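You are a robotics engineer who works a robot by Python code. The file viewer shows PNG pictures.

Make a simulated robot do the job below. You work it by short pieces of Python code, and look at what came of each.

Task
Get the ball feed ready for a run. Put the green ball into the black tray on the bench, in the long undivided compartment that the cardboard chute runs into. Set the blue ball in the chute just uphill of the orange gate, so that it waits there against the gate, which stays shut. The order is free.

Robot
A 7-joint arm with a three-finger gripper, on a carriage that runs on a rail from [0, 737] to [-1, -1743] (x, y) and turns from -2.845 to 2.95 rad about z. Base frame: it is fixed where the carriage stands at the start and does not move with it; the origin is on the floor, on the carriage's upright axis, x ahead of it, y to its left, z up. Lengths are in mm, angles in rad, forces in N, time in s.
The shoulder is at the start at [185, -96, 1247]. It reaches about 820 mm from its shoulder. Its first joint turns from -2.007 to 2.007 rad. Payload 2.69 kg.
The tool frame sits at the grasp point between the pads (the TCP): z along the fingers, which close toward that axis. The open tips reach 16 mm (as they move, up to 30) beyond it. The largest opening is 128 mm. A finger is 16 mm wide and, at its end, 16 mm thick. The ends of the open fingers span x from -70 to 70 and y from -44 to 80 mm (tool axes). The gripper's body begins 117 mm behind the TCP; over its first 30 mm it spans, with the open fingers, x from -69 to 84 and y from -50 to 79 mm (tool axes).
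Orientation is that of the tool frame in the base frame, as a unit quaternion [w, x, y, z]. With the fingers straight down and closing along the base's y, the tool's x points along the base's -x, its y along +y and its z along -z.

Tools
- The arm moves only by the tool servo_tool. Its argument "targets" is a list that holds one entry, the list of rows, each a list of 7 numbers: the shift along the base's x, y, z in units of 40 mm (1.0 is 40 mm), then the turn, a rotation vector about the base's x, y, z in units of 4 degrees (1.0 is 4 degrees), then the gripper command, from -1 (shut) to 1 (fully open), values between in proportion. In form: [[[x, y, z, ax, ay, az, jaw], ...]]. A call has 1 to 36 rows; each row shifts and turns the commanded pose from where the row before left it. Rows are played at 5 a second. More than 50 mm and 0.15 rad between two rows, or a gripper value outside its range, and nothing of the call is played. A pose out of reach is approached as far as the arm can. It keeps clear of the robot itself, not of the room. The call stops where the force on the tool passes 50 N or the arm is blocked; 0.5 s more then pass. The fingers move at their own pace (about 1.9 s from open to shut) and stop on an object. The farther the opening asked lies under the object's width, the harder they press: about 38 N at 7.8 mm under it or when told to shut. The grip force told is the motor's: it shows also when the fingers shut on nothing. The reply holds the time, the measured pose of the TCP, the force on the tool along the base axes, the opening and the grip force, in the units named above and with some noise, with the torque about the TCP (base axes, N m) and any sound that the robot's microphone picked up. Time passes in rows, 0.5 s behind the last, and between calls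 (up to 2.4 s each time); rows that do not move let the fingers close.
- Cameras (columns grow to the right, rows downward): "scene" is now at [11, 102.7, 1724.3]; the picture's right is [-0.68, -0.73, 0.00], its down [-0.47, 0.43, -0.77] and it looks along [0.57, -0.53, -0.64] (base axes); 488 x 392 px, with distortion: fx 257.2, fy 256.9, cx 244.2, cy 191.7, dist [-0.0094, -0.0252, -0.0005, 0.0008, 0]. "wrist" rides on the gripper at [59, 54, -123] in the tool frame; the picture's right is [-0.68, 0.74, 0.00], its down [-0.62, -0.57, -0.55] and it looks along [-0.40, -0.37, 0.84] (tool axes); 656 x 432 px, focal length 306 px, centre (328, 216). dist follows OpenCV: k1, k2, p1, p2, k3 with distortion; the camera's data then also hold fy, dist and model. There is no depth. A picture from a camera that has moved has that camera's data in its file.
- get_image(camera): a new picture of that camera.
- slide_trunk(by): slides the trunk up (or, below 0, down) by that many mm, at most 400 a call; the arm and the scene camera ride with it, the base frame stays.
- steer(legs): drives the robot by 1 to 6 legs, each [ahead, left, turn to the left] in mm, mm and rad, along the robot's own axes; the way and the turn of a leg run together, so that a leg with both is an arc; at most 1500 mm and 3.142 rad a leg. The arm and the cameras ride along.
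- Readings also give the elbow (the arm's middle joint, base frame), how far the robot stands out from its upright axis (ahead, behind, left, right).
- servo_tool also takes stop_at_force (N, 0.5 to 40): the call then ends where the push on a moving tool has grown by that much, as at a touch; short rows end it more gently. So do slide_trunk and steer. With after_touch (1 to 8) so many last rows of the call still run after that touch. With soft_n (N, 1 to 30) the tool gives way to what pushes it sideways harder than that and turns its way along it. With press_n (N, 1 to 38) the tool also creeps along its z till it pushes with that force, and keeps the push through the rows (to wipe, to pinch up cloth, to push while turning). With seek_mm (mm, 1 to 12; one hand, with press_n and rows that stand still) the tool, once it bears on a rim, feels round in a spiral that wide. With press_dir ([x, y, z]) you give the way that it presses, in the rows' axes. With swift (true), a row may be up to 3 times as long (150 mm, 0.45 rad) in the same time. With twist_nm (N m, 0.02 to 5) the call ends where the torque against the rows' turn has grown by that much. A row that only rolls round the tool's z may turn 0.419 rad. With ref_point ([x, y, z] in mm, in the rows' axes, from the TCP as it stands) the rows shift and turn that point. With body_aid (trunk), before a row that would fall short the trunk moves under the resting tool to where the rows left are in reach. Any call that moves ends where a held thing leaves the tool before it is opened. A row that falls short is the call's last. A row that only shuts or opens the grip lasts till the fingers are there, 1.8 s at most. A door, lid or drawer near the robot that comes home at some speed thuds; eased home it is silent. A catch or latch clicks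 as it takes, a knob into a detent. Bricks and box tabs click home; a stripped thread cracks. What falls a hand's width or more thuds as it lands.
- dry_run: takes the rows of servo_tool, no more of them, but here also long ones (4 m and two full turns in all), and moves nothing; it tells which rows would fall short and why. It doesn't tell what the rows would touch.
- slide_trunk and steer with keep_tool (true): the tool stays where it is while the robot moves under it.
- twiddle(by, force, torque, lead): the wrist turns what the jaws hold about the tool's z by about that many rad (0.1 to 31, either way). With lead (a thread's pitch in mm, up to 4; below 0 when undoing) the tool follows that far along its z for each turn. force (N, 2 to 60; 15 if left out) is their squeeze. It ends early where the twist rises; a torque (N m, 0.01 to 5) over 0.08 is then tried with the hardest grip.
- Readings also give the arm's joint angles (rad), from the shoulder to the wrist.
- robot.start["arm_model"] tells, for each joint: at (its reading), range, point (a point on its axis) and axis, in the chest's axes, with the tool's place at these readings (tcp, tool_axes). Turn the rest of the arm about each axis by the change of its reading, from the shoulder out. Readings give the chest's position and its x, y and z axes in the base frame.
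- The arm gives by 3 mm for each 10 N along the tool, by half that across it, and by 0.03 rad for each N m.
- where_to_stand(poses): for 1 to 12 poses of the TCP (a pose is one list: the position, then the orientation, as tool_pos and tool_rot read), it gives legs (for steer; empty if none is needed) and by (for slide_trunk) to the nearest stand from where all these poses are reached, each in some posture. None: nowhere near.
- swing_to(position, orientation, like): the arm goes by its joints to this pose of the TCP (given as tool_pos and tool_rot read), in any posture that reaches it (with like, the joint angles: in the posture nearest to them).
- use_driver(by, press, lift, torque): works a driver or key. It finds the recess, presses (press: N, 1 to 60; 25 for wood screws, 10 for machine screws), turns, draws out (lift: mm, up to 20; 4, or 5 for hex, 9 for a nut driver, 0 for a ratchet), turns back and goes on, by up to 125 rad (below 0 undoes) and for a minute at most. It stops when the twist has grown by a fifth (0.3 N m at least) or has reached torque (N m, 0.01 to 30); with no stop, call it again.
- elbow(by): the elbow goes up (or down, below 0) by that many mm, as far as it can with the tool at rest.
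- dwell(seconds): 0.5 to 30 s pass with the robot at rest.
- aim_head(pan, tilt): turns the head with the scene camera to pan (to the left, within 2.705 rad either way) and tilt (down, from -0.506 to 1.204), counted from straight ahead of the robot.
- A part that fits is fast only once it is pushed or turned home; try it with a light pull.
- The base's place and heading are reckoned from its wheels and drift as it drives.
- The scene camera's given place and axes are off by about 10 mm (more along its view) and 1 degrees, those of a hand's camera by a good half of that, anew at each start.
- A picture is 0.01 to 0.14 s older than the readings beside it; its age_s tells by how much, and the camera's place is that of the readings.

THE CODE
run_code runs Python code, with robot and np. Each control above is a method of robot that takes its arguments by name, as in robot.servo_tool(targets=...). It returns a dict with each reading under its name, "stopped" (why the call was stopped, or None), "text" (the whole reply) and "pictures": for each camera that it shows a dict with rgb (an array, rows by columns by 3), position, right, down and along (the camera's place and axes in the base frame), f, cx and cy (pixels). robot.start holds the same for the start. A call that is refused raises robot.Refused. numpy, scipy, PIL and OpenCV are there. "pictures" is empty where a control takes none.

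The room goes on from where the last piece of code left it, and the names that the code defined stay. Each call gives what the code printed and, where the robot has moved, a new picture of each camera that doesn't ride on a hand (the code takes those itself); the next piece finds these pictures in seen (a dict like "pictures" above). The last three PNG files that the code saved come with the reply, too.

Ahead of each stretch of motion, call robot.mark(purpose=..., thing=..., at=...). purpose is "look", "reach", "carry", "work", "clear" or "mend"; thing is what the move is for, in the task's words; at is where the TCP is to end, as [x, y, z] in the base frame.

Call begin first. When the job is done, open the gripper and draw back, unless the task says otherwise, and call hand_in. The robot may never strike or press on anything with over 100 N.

Request:
begin()

```text
The code runs in /workdir/runs/start0.
clock: 0.0
tool_pos: [385.3, -185.2, 1413.4]
tool_rot: [0.0, 0.0, 1.0, 0.0]
force: [-0.6, 0.1, 0.5]
torque: [-0.03, -0.01, -0.01]
finger_gap: 127.9
finger_force: 0.0
joint angles: [0.654, -0.234, -0.023, 1.117, -1.243, 2.806, -1.665]
elbow: [211.4, -107.0, 1555.9]
trunk travel left (down, up): [-884.0, 106.0]
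robot x, y, heading: [-2.8, 0.4, 0.001]
stands out: [466.0, 219.0, 947.0, 1953.0]
chest position: [-1.0, -0.3, 1267.1]
chest axes: [[1.0, 0.0, 0.0], [0.0, 1.0, 0.0], [0.0, 0.0, 1.0]]
head pan, tilt: [-0.749, 0.689]
at 0 s; pictures: scene
```

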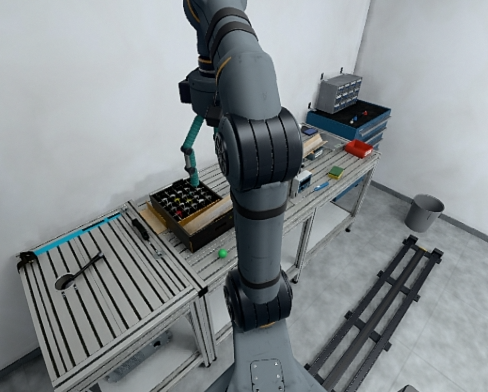

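```python
from PIL import Image
import json
def save(p,name,s=1,box=None):
    im=Image.fromarray(p['rgb'] if isinstance(p,dict) else p)
    if box: im=im.crop(box)
    im=im.resize((int(im.width*s),int(im.height*s)),Image.LANCZOS); im.save(name)
print({k:v for k,v in robot.start.items() if k not in('pictures',)})
r=robot.get_image(camera='scene'); ps=r['pictures']['scene']
r=robot.get_image(camera='wrist'); pw=r['pictures']['wrist']
for p in (ps,pw): print({k:v for k,v in p.items() if k!='rgb'})
save(ps,'s.png',3); save(pw,'w.png',2)
```

```text
{'stopped': None, 'text': 'clock: 0.0\ntool_pos: [385.3, -185.2, 1413.4]\ntool_rot: [0.0, 0.0, 1.0, 0.0]\nforce: [-0.6, 0.1, 0.5]\ntorque: [-0.03, -0.01, -0.01]\nfinger_gap: 127.9\nfinger_force: 0.0\njoint angles: [0.654, -0.234, -0.023, 1.117, -1.243, 2.806, -1.665]\nelbow: [211.4, -107.0, 1555.9]\ntrunk travel left (down, up): [-884.0, 106.0]\nrobot x, y, heading: [-2.8, 0.4, 0.001]\nstands out: [466.0, 219.0, 947.0, 1953.0]\nchest position: [-1.0, -0.3, 1267.1]\nchest axes: [[1.0, 0.0, 0.0], [0.0, 1.0, 0.0], [0.0, 0.0, 1.0]]\nhead pan, tilt: [-0.749, 0.689]', 'clock': 0.0, 'tool_pos': [385.3, -185.2, 1413.4], 'tool_rot': [0.0, 0.0, 1.0, 0.0], 'force': [-0.6, 0.1, 0.5], 'torque': [-0.03, -0.01, -0.01], 'finger_gap': 127.9, 'finger_force': 0.0, 'joint angles': [0.654, -0.234, -0.023, 1.117, -1.243, 2.806, -1.665], 'elbow': [211.4, -107.0, 1555.9], 'trunk travel left (down, up)': [-884.0, 106.0], 'robot x, y, heading': [-2.8, 0.4, 0.001], 'stands out': [466.0, 219.0, 947.0, 1953.0], 'chest position': [-1.0, -0.3, 1267.1], 'chest axes': [[1.0, 0.0, 0.0], [0.0, 1.0, 0.0], [0.0, 0.0, 1.0]], 'head pan, tilt': [-0.749, 0.689], 'arm_model': {'at': [0.65432, -0.23335, -0.02234, 1.11631, -1.24355, 2.80614, -1.66452], 'range': [[-1.95477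, 1.95477], [-2.35619, 2.35619], [-0.31416, 2.70526], [0.03491, 2.56563], [-2.86234, 2.86234], [-2.86234, 2.86234], [-3.00197, 3.00197]], 'point': [[60.0, 0.0, -100.0], [184.6, -95.6, -20.0], [184.6, -95.6, 0.0], [210.8, -107.3, 287.9], [256.5, -127.8, 353.3], [385.1, -185.3, 426.1], [385.2, -185.3, 356.1]], 'axis': [[0.0, 0.0, -1.0], [0.0, 0.0, -1.0], [0.4087, 0.9127, 0.0], [0.4087, 0.9127, 0.0], [0.8109, -0.3631, 0.4589], [0.8628, -0.0813, -0.499], [0.0014, 0.0003, -1.0]], 'slides': [False, False, False, False, False, False, False], 'tcp': [385.5, -185.2, 146.1], 'tool_axes': [[-1.0, 0.0006, -0.0014], [0.0006, 1.0, 0.0003], [0.0014, 0.0003, -1.0]]}}
{'position': array([  11. ,  102.7, 1724.3]), 'right': array([-0.6807, -0.7325,  0.    ]), 'down': array([-0.4657,  0.4328, -0.7719]), 'along': array([ 0.5654, -0.5254, -0.6358]), 'f': 257.2, 'cx': 244.2, 'cy': 191.7, 'fy': 256.9, 'dist': array([-0.0094, -0.0252, -0.0005,  0.0008,  0.    ]), 'model': 'radial', 'age_s': 0.092}
{'position': array([ 325.8, -131.8, 1536.9]), 'right': array([0.6756, 0.7373, 0.0019]), 'down': array([ 0.6157, -0.5656,  0.5487]), 'along': array([ 0.4056, -0.3696, -0.8361]), 'f': 305.6, 'cx': 328.0, 'cy': 216.0, 'age_s': 0.096}
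at 0 s; pictures: s.png, w.png
```

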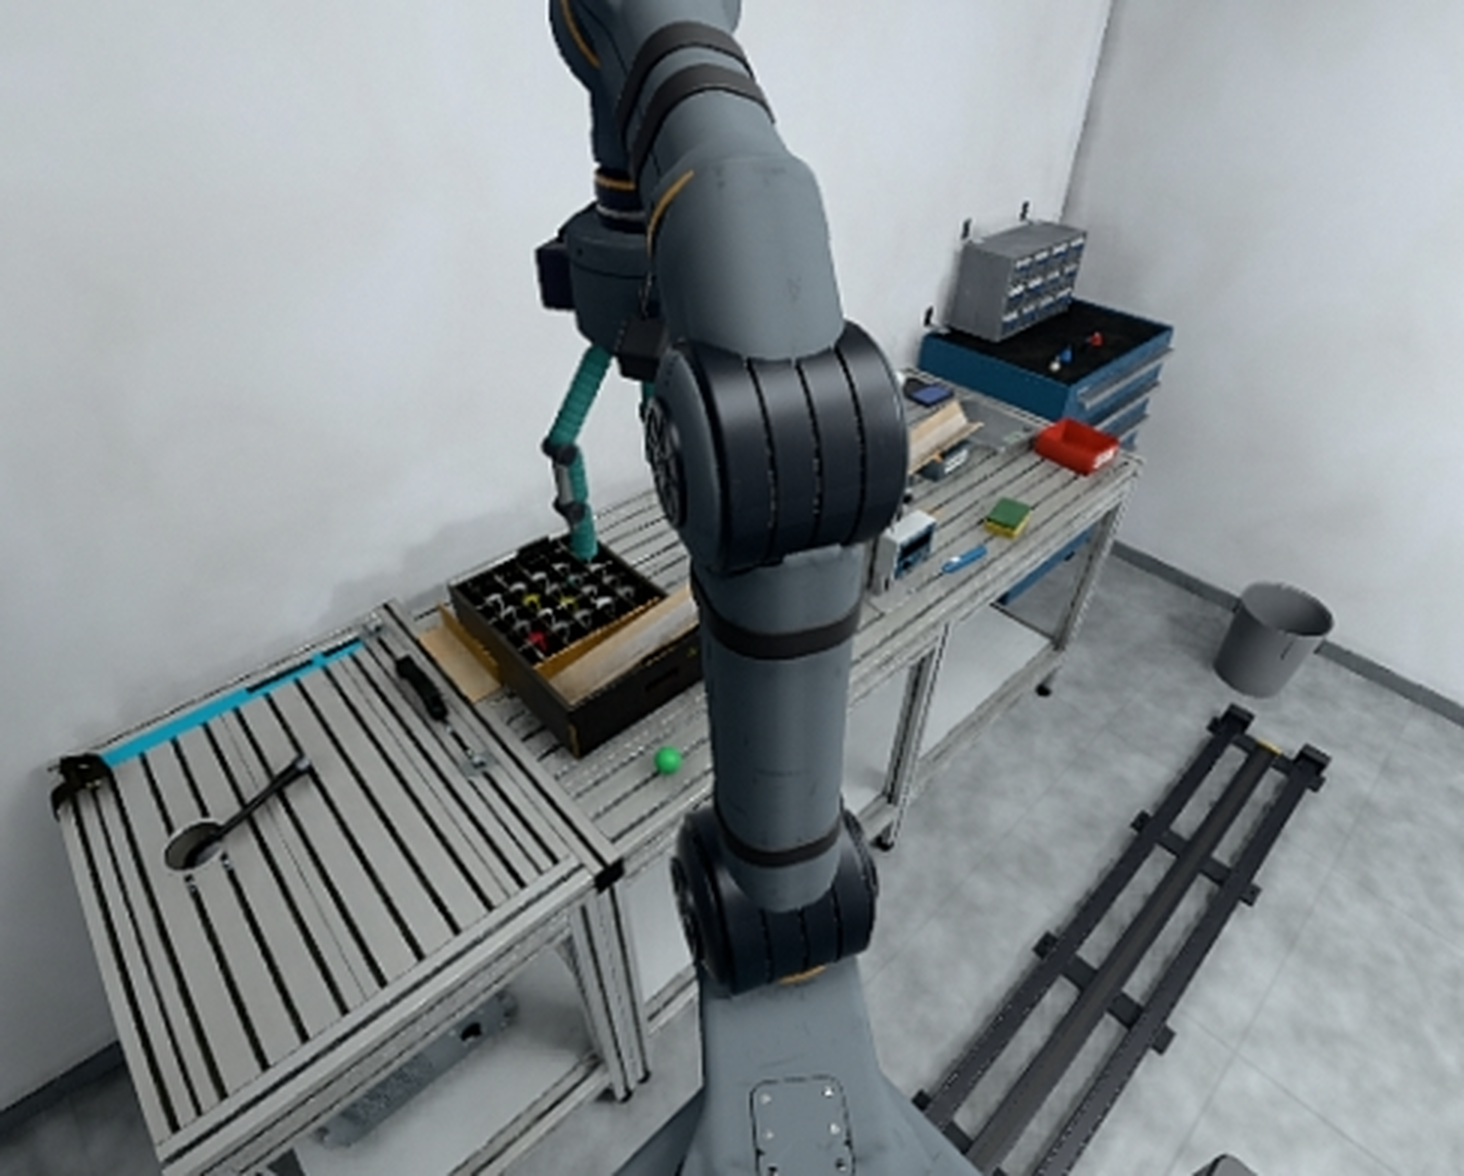

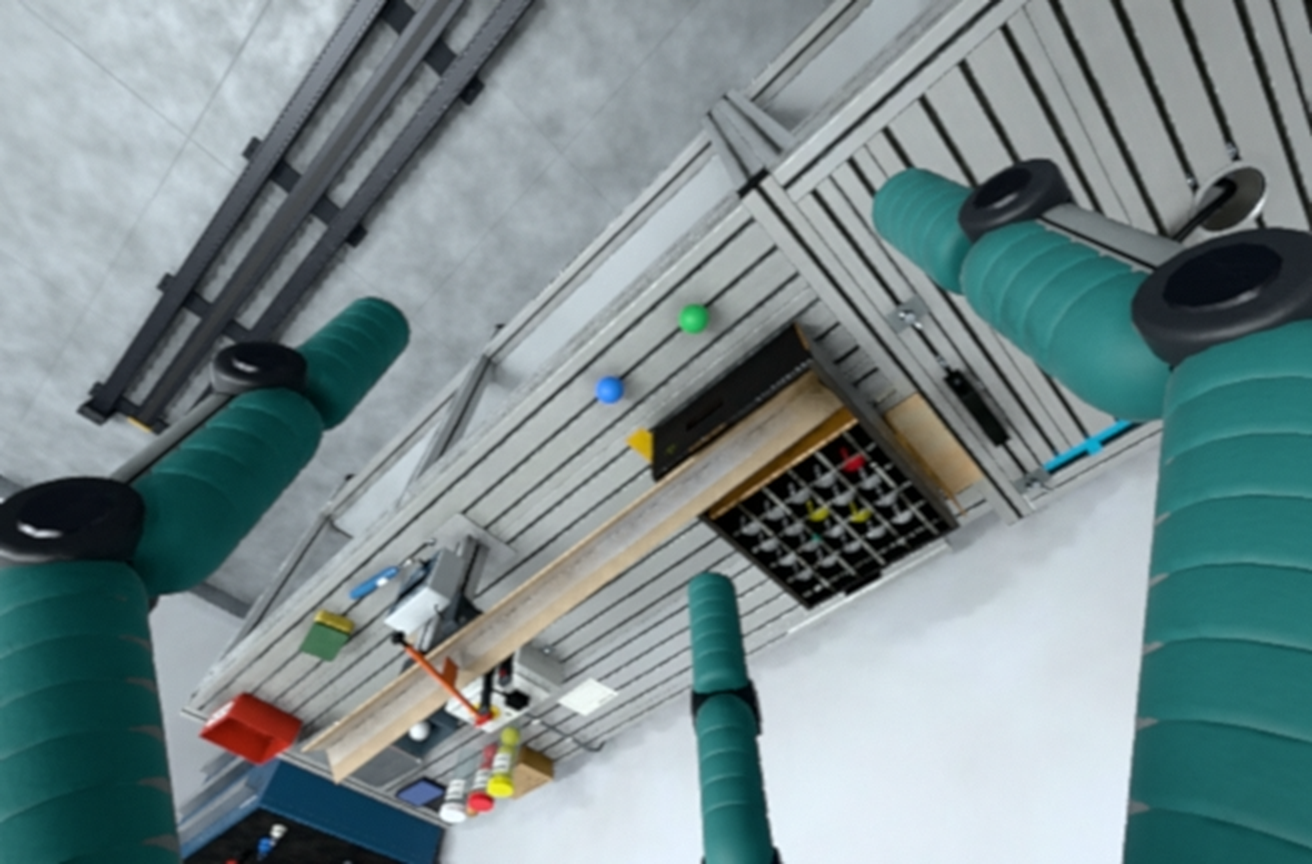

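```python
import cv2
def ray(p,u,v):
    if 'dist' in p:
        K=np.array([[p['f'],0,p['cx']],[0,p.get('fy',p['f']),p['cy']],[0,0,1]])
        x,y=cv2.undistortPoints(np.array([[[u,v]]],float),K,np.array(p['dist'],float))[0,0]
    else: x,y=(u-p['cx'])/p['f'],(v-p['cy'])/p['f']
    d=x*np.array(p['right'])+y*np.array(p['down'])+np.array(p['along'])
    return np.array(p['position'],float),d/np.linalg.norm(d)
def tri(*obs):
    A=np.zeros((3,3));b=np.zeros(3);R=[]
    for p,u,v in obs:
        o,d=ray(p,u,v);M=np.eye(3)-np.outer(d,d);A+=M;b+=M@o;R.append((o,d,M))
    X=np.linalg.solve(A,b)
    return X.round(1),[round(float(np.linalg.norm(M@(X-o))),1) for o,d,M in R]
def onz(p,u,v,z):
    o,d=ray(p,u,v);return (o+d*(z-o[2])/d[2]).round(1)
def proj(p,X):
    d=np.array(X,float)-p['position'];x,y,z=d@p['right'],d@p['down'],d@p['along']
    x/=z;y/=z
    if 'dist' in p:
        k1,k2,p1,p2,k3=p['dist'];r2=x*x+y*y;k=1+k1*r2+k2*r2*r2
        x,y=x*k+2*p1*x*y+p2*(r2+2*x*x),y*k+p1*(r2+2*y*y)+2*p2*x*y
    return np.array([p['f']*x+p['cx'],p.get('fy',p['f'])*y+p['cy']])
def blob(p,col):
    hsv=cv2.cvtColor(p['rgb'],cv2.COLOR_RGB2HSV)
    lo,hi={'g':((55,110,60),(78,255,255)),'b':((100,130,90),(118,255,255))}[col]
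    m=cv2.inRange(hsv,lo,hi)
    n,l,st,c=cv2.connectedComponentsWithStats(m)
    return [(c[i].round(1).tolist(),st[i].tolist()) for i in range(1,n) if st[i,4]>15]
for p in (ps,pw): print(blob(p,'g'),blob(p,'b'))
print(tri((ps,222.3,253),(pw,346.3,158.8)))
save(pw,'w1.png',6,(130,240,330,420)); save(pw,'w2.png',6,(290,130,500,320)); save(ps,'s1.png',6,(130,110,390,280))
ps0,pw0=ps,pw
```

```text
[([222.0, 253.2], [218, 249, 9, 9, 62])] [([361.9, 129.5], [354, 120, 20, 19, 74]), ([322.6, 185.7], [316, 183, 12, 8, 26]), ([344.6, 191.5], [337, 185, 17, 13, 32])]
[([346.6, 158.9], [340, 152, 14, 15, 170])] [([304.7, 194.4], [299, 189, 13, 13, 138]), ([182.1, 293.9], [176, 288, 13, 11, 64]), ([148.8, 406.7], [121, 381, 71, 45, 152]), ([95.2, 424.0], [91, 419, 14, 9, 32]), ([131.8, 422.4], [129, 419, 7, 8, 40])]
(array([ 585.3, -302.2,  803.2]), [1.5, 1.5])
at 0 s; pictures: w1.png, w2.png, s1.png
```

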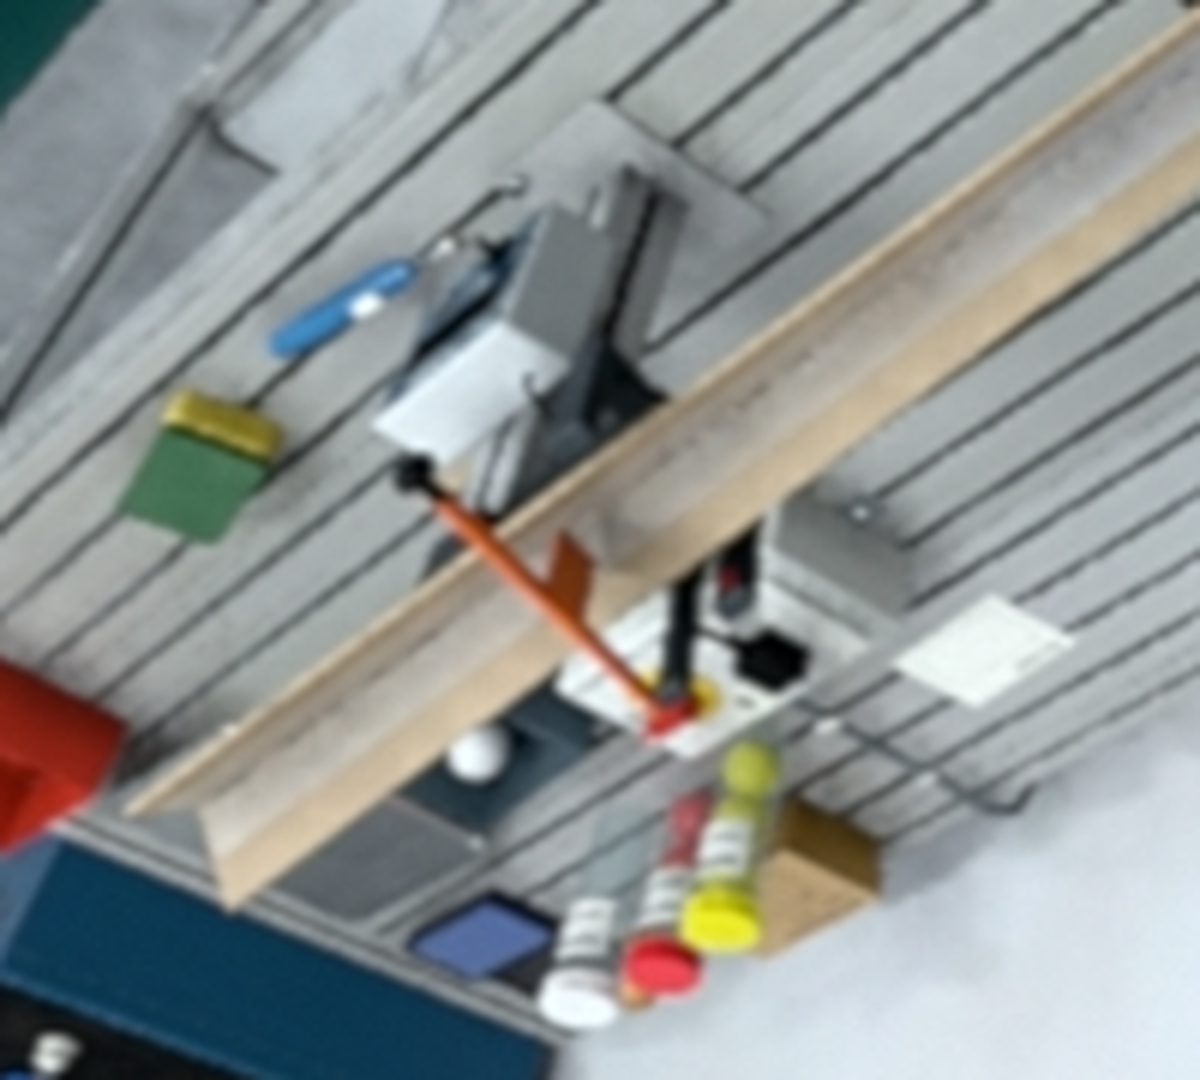

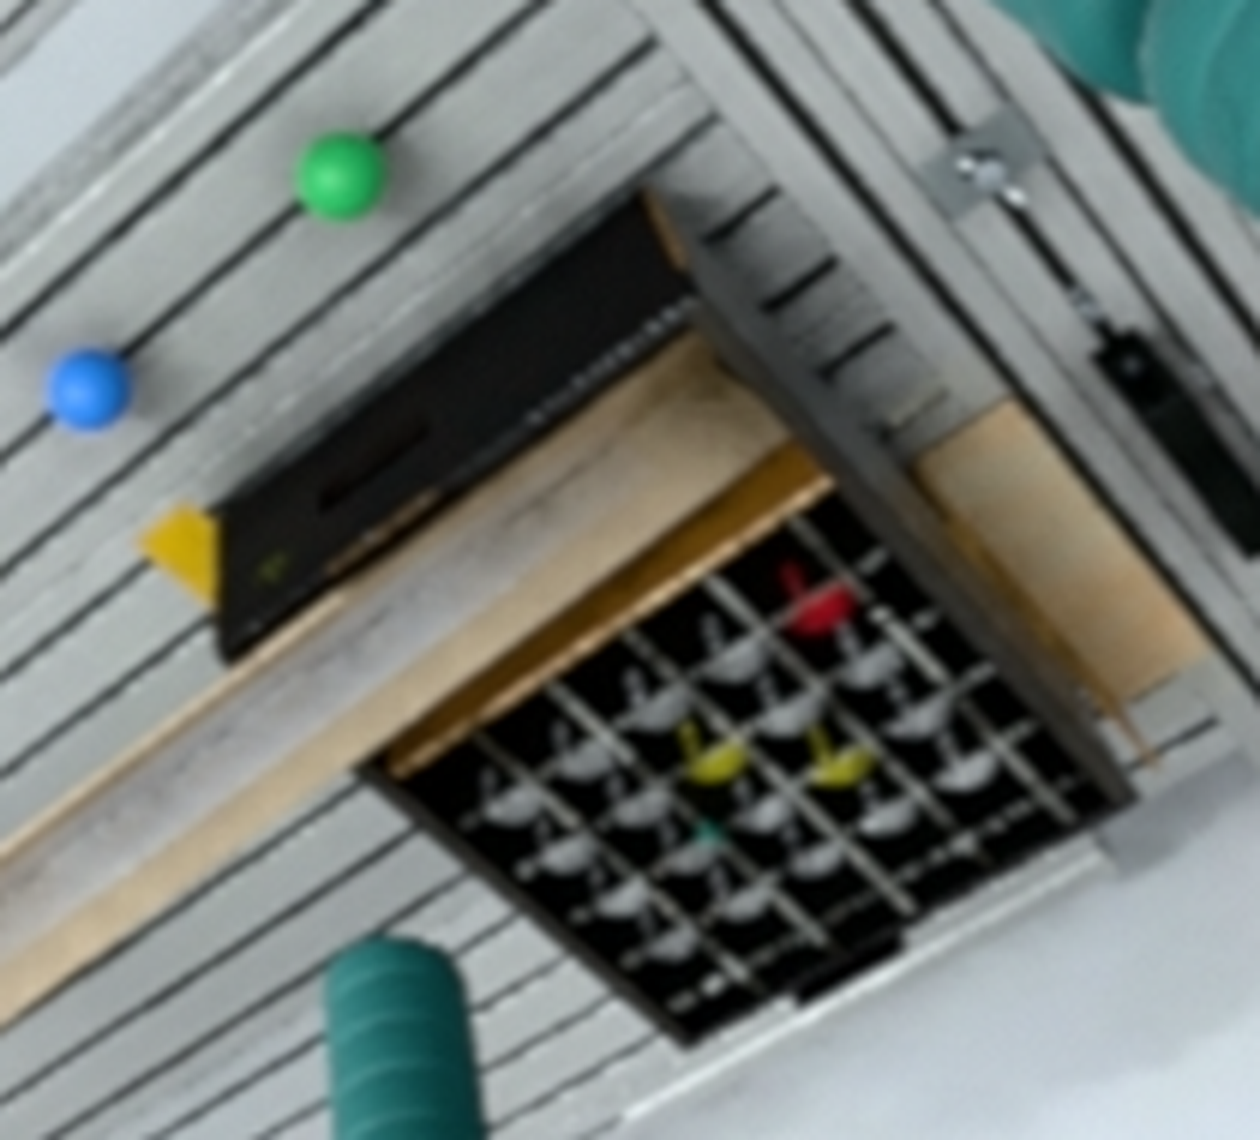

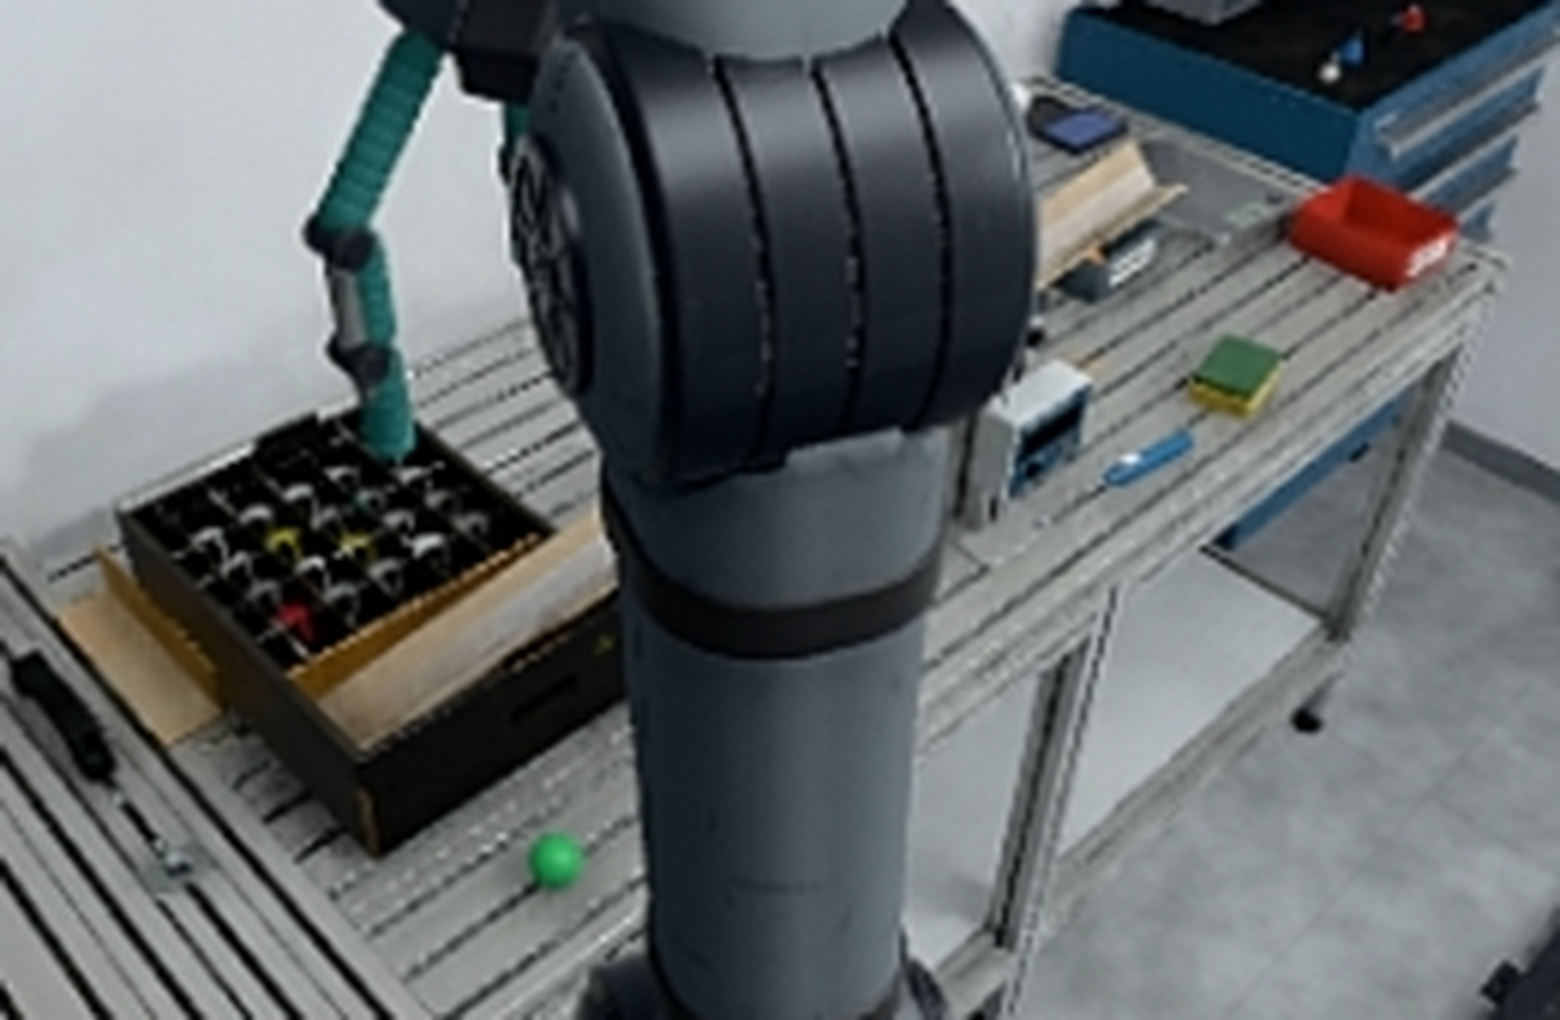

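```python
S=lambda x,y:(ps0,x/6+130-.5,y/6+110-.5)
W2=lambda x,y:(pw0,x/6+290-.5,y/6+130-.5)
W1=lambda x,y:(pw0,x/6+130-.5,y/6+240-.5)
for n,a,b in [('tray FL top',S(363,760),W2(688,265)),('tray FL bot',S(375,855),W2(645,192)),('tray BL top',S(117,512),W2(1135,800)),('div L',S(290,675),W2(832,482)),('div R',S(540,537),W2(392,772)),
 ('chute far',S(1135,142),W1(230,910)),('chute near',S(1187,188),W1(127,810)),('sponge',S(1238,362),W1(195,485)),('box corner',S(1090,378),W1(375,428)),('red',S(292,615),W2(820,608))]:
    print(n,tri(a,b))
print('blue',onz(pw0,304.7,194.4,803))
for z in (900,950,1000,1050): print(z,'gate bar',onz(*W1(415,475),z),onz(*W1(665,720),z),'gate tip',onz(*W1(565,532),z))
print(robot.where_to_stand(poses=[[585,-302,803,0,0,1,0],[585,-440,803,0,0,1,0],[700,-400,900,0,0,1,0],[700,-950,1000,0,0,1,0]])['text'])
print(robot.where_to_stand(poses=[[585,-302,803,0,0,1,0],[585,-440,803,0,0,1,0],[700,-400,900,0,0,1,0]])['text'])
```

```text
tray FL top (array([ 647.5, -200. ,  941.4]), [3.1, 3.1])
tray FL bot (array([ 683.9, -211.1,  795.8]), [2.8, 2.8])
tray BL top (array([1014.2, -206.4,  922. ]), [4.6, 4.6])
div L (array([ 785.5, -218.9,  903.8]), [0.1, 0.1])
div R (array([ 790.1, -455.5,  894.7]), [0.3, 0.3])
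chute far (array([  677.4, -1071.8,  1080.4]), [1.7, 1.7])
chute near (array([  605.8, -1050.2,  1069.8]), [1.7, 1.7])
sponge (array([  625.9, -1294. ,   755.1]), [1.9, 1.9])
box corner (array([ 599.4, -938.8,  920.3]), [0.4, 0.4])
red (array([ 844.2, -257.6,  896.8]), [2.0, 2.0])
blue [ 586.3 -455.4  803. ]
900 gate bar [ 644.5 -982.5  900. ] [  876.8 -1063.2   900. ] gate tip [ 727.7 -962.7  900. ]
950 gate bar [ 619.5 -915.7  950. ] [ 833.5 -990.1  950. ] gate tip [ 696.2 -897.5  950. ]
1000 gate bar [ 594.4 -848.9 1000. ] [ 790.3 -916.9 1000. ] gate tip [ 664.6 -832.3 1000. ]
1050 gate bar [ 569.4 -782.2 1050. ] [ 747.  -843.8 1050. ] gate tip [ 633.1 -767.  1050. ]
legs: None
by: None
legs: [[-0.2, -300.5, 0.0], [0.0, 0.0, 0.262]]
by: 0.0
at 0 s; pictures: scene
```

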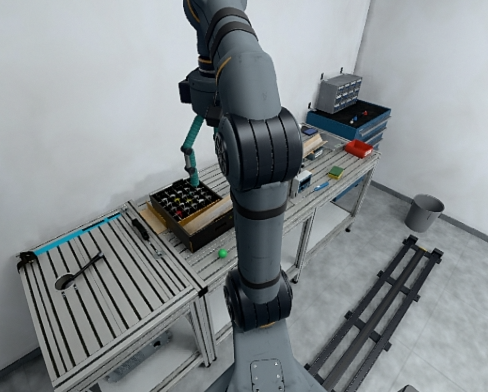

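```python
robot.mark(purpose='reach',thing='green ball',at=[585,-302,815])
r=robot.steer(legs=[[0,-320,0]]); print(r['text'])
r=robot.aim_head(pan=-0.3,tilt=0.85); print(r['text'])
ps1=robot.get_image(camera='scene')['pictures']['scene']
pw1=robot.get_image(camera='wrist')['pictures']['wrist']
for p in (ps1,pw1): print({k:v for k,v in p.items() if k!='rgb'}); print(blob(p,'g'),blob(p,'b'))
save(ps1,'s.png',3); save(pw1,'w.png',2)
```

```text
clock: 2.5
tool_pos: [385.2, -510.0, 1413.4]
tool_rot: [0.0, 0.001, 1.0, 0.0]
force: [0.6, -0.3, -0.6]
torque: [0.03, 0.03, 0.02]
finger_gap: 127.9
finger_force: 0.1
joint angles: [0.654, -0.234, -0.023, 1.117, -1.244, 2.806, -1.665]
elbow: [211.4, -433.0, 1551.9]
trunk travel left (down, up): [-884.0, 106.0]
robot x, y, heading: [-0.4, -321.4, 0.0]
stands out: [466.0, 218.0, 1269.0, 1631.0]
chest position: [-0.6, -323.2, 1267.6]
chest axes: [[1.0, -0.0016, 0.0], [0.0016, 1.0, 0.0007], [0.0, -0.0007, 1.0]]
head pan, tilt: [-0.749, 0.689]
clock: 3.8
tool_pos: [384.2, -507.8, 1413.5]
tool_rot: [0.0, 0.001, 1.0, 0.0]
force: [0.1, 0.4, -0.4]
torque: [-0.02, -0.01, 0.03]
finger_gap: 127.9
finger_force: 0.1
joint angles: [0.654, -0.234, -0.023, 1.117, -1.243, 2.806, -1.665]
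elbow: [211.4, -433.0, 1551.9]
trunk travel left (down, up): [-884.0, 106.0]
robot x, y, heading: [-0.4, -321.7, 0.0]
stands out: [466.0, 219.0, 1269.0, 1631.0]
chest position: [-0.6, -322.7, 1267.6]
chest axes: [[1.0, -0.0015, 0.0], [0.0015, 1.0, 0.0], [0.0, 0.0, 1.0]]
head pan, tilt: [-0.302, 0.85]
{'position': array([  24.1, -179.8, 1709.4]), 'right': array([-0.2985, -0.9544,  0.    ]), 'down': array([-0.7174,  0.2243, -0.6596]), 'along': array([ 0.6295, -0.1969, -0.7516]), 'f': 257.2, 'cx': 244.2, 'cy': 191.7, 'fy': 256.9, 'dist': array([-0.0094, -0.0252, -0.0005,  0.0008,  0.    ]), 'model': 'radial', 'age_s': 0.114}
[([231.3, 232.8], [227, 228, 10, 10, 73])] [([476.2, 143.6], [466, 133, 22, 19, 156]), ([438.3, 204.7], [422, 200, 33, 11, 63]), ([266.9, 223.8], [263, 220, 9, 9, 64])]
{'position': array([ 325.7, -453.7, 1536.5]), 'right': array([0.6791, 0.7341, 0.001 ]), 'down': array([ 0.6124, -0.5673,  0.5505]), 'along': array([ 0.4048, -0.3732, -0.8348]), 'f': 305.6, 'cx': 328.0, 'cy': 216.0, 'age_s': 0.085}
[([462.0, 60.9], [453, 52, 19, 19, 293]), ([215.8, 275.9], [205, 265, 25, 22, 305])] [([403.5, 110.7], [396, 103, 16, 17, 219]), ([241.7, 243.2], [234, 236, 16, 13, 94]), ([179.2, 381.0], [124, 351, 131, 63, 462]), ([255.6, 369.0], [247, 363, 19, 13, 120]), ([168.8, 399.0], [165, 396, 9, 8, 47]), ([200.4, 422.3], [197, 421, 8, 4, 17]), ([187.6, 429.3], [183, 427, 9, 5, 23])]
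at 4 s; pictures: scene, s.png, w.png
```

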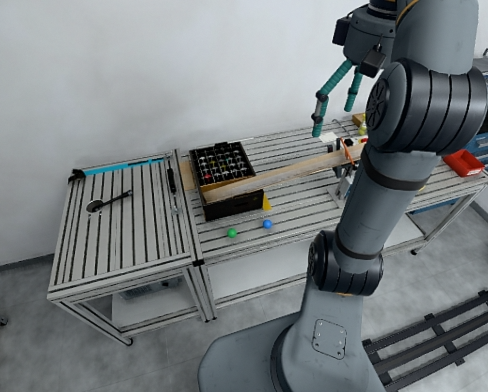

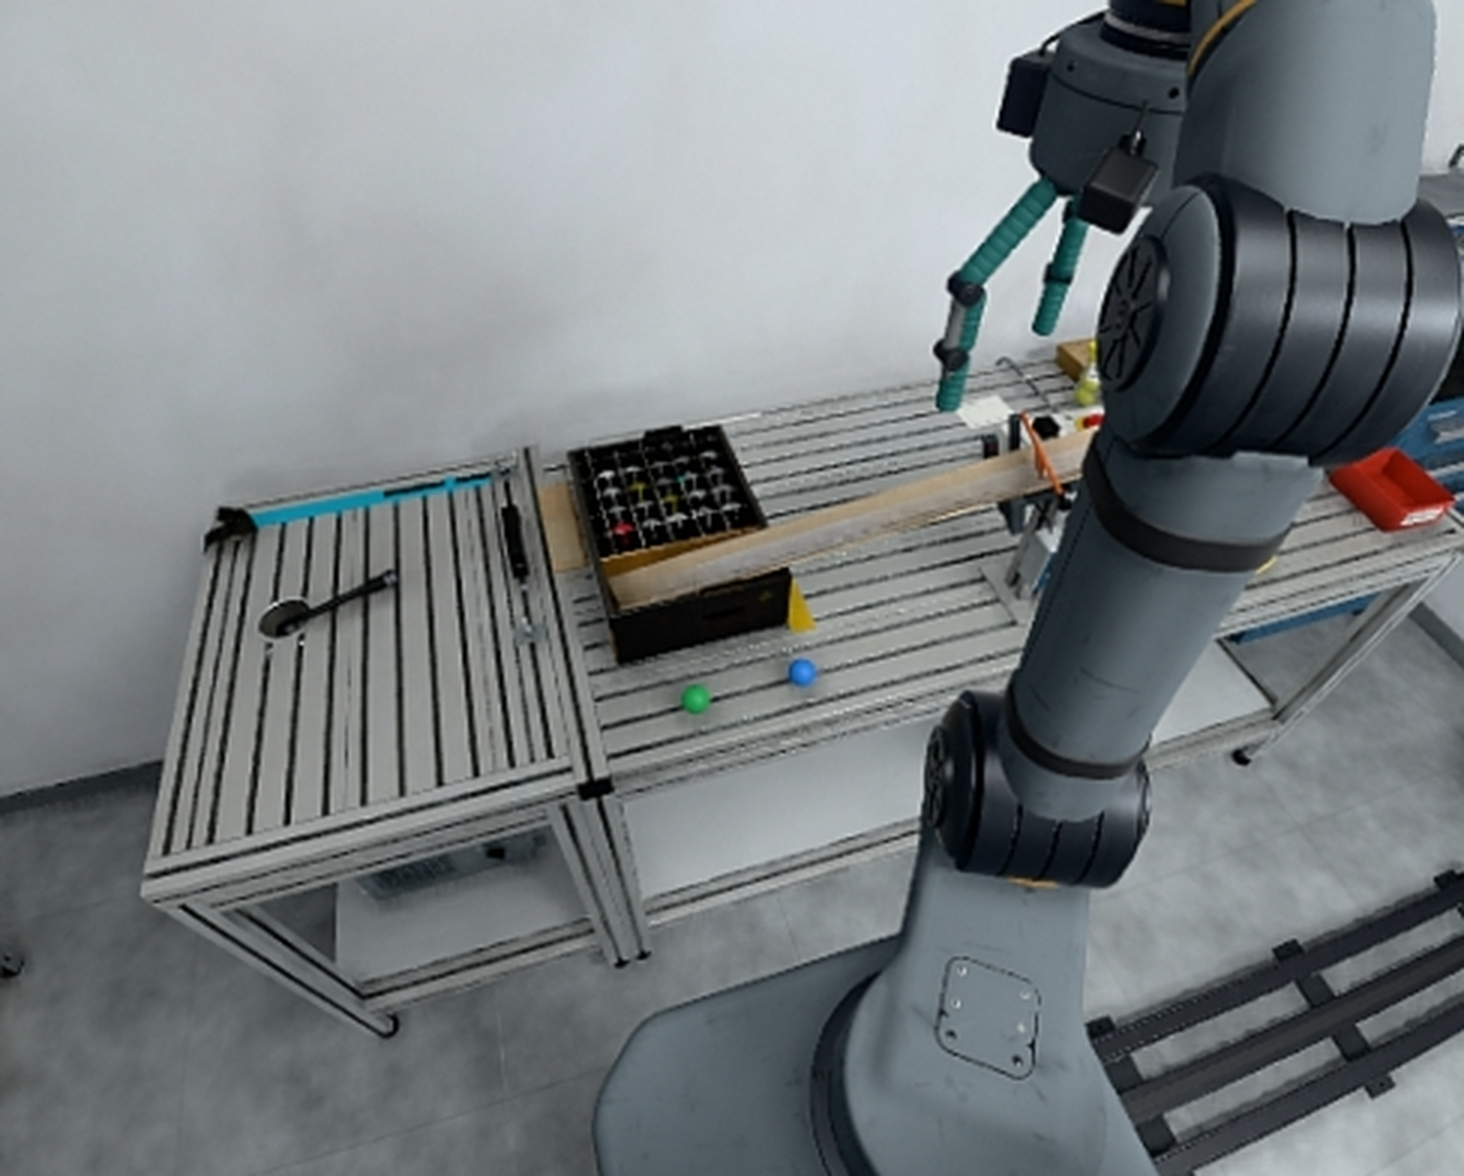

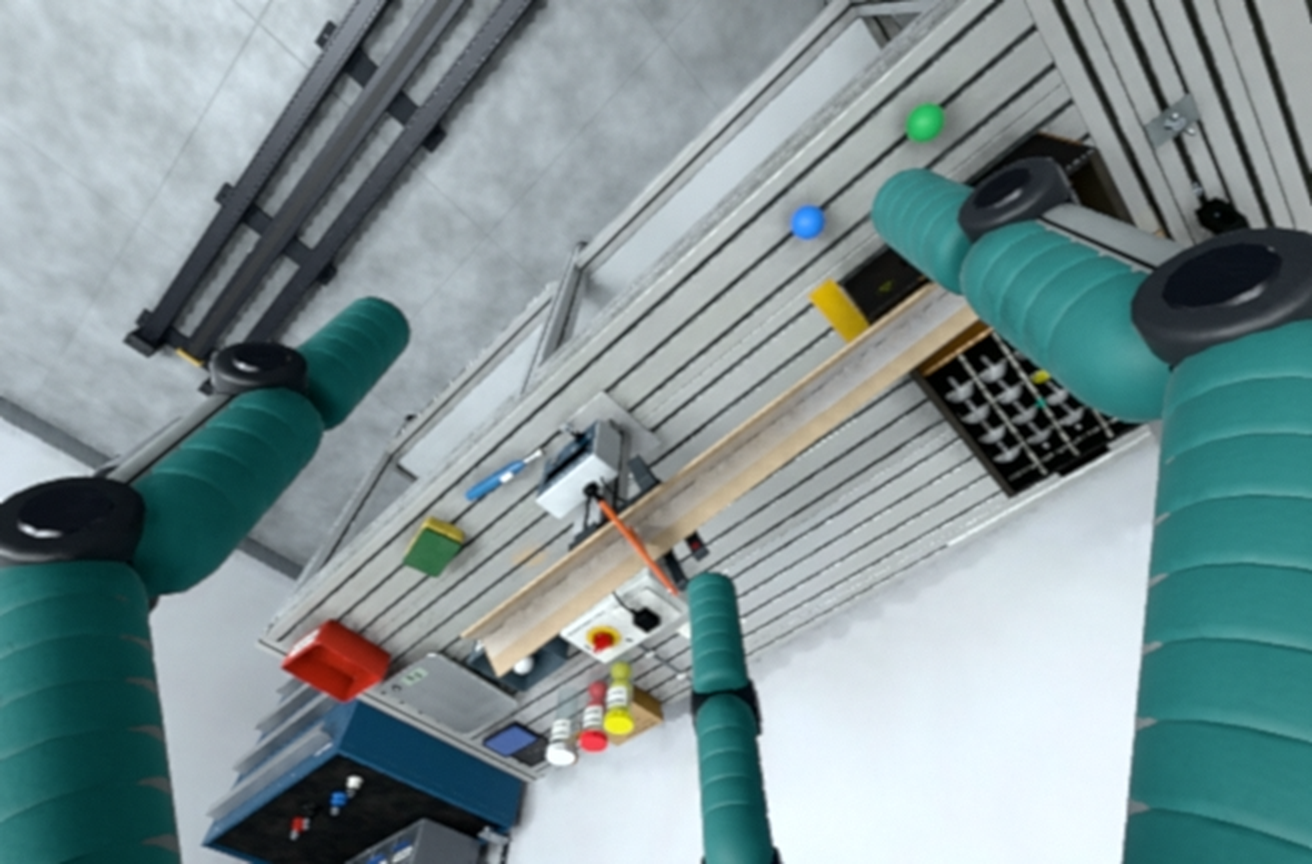

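```python
def avg(cam,n=6):
    L=[robot.get_image(camera=cam)['pictures'][cam] for i in range(n)]
    p=dict(L[0]); p['rgb']=np.mean([q['rgb'] for q in L],0).round().astype(np.uint8)
    for k in('position','right','down','along'): p[k]=np.mean([q[k] for q in L],0)
    return p
print('green',tri((pw0,346.6,158.9),(pw1,462,60.9)),tri((ps0,222,253.2),(ps1,231.3,232.8)),tri((pw0,346.6,158.9),(pw1,462,60.9),(ps0,222,253.2),(ps1,231.3,232.8)))
print('blue',tri((pw0,304.7,194.4),(pw1,403.5,110.7)),tri((pw0,304.7,194.4),(pw1,403.5,110.7),(ps1,266.9,223.8)))
g=lambda p:(255*(p['rgb']/255.)**0.6).astype(np.uint8)
save(g(ps1),'s1.png',10,(175,130,295,245)); save(pw1,'w1.png',7,(215,190,375,350)); save(g(pw1),'w2.png',6,(390,40,600,260))
```

```text
green (array([ 580.3, -300.3,  814.7]), [0.7, 0.7]) (array([ 585.5, -299.5,  802.6]), [1.0, 1.0]) (array([ 582.9, -299.3,  807.2]), [2.8, 0.8, 1.9, 1.2])
blue (array([ 582.1, -451.1,  812.5]), [0.8, 0.8]) (array([ 582.8, -452.8,  806.7]), [2.1, 1.8, 2.8])
at 4 s; pictures: s1.png, w1.png, w2.png
```

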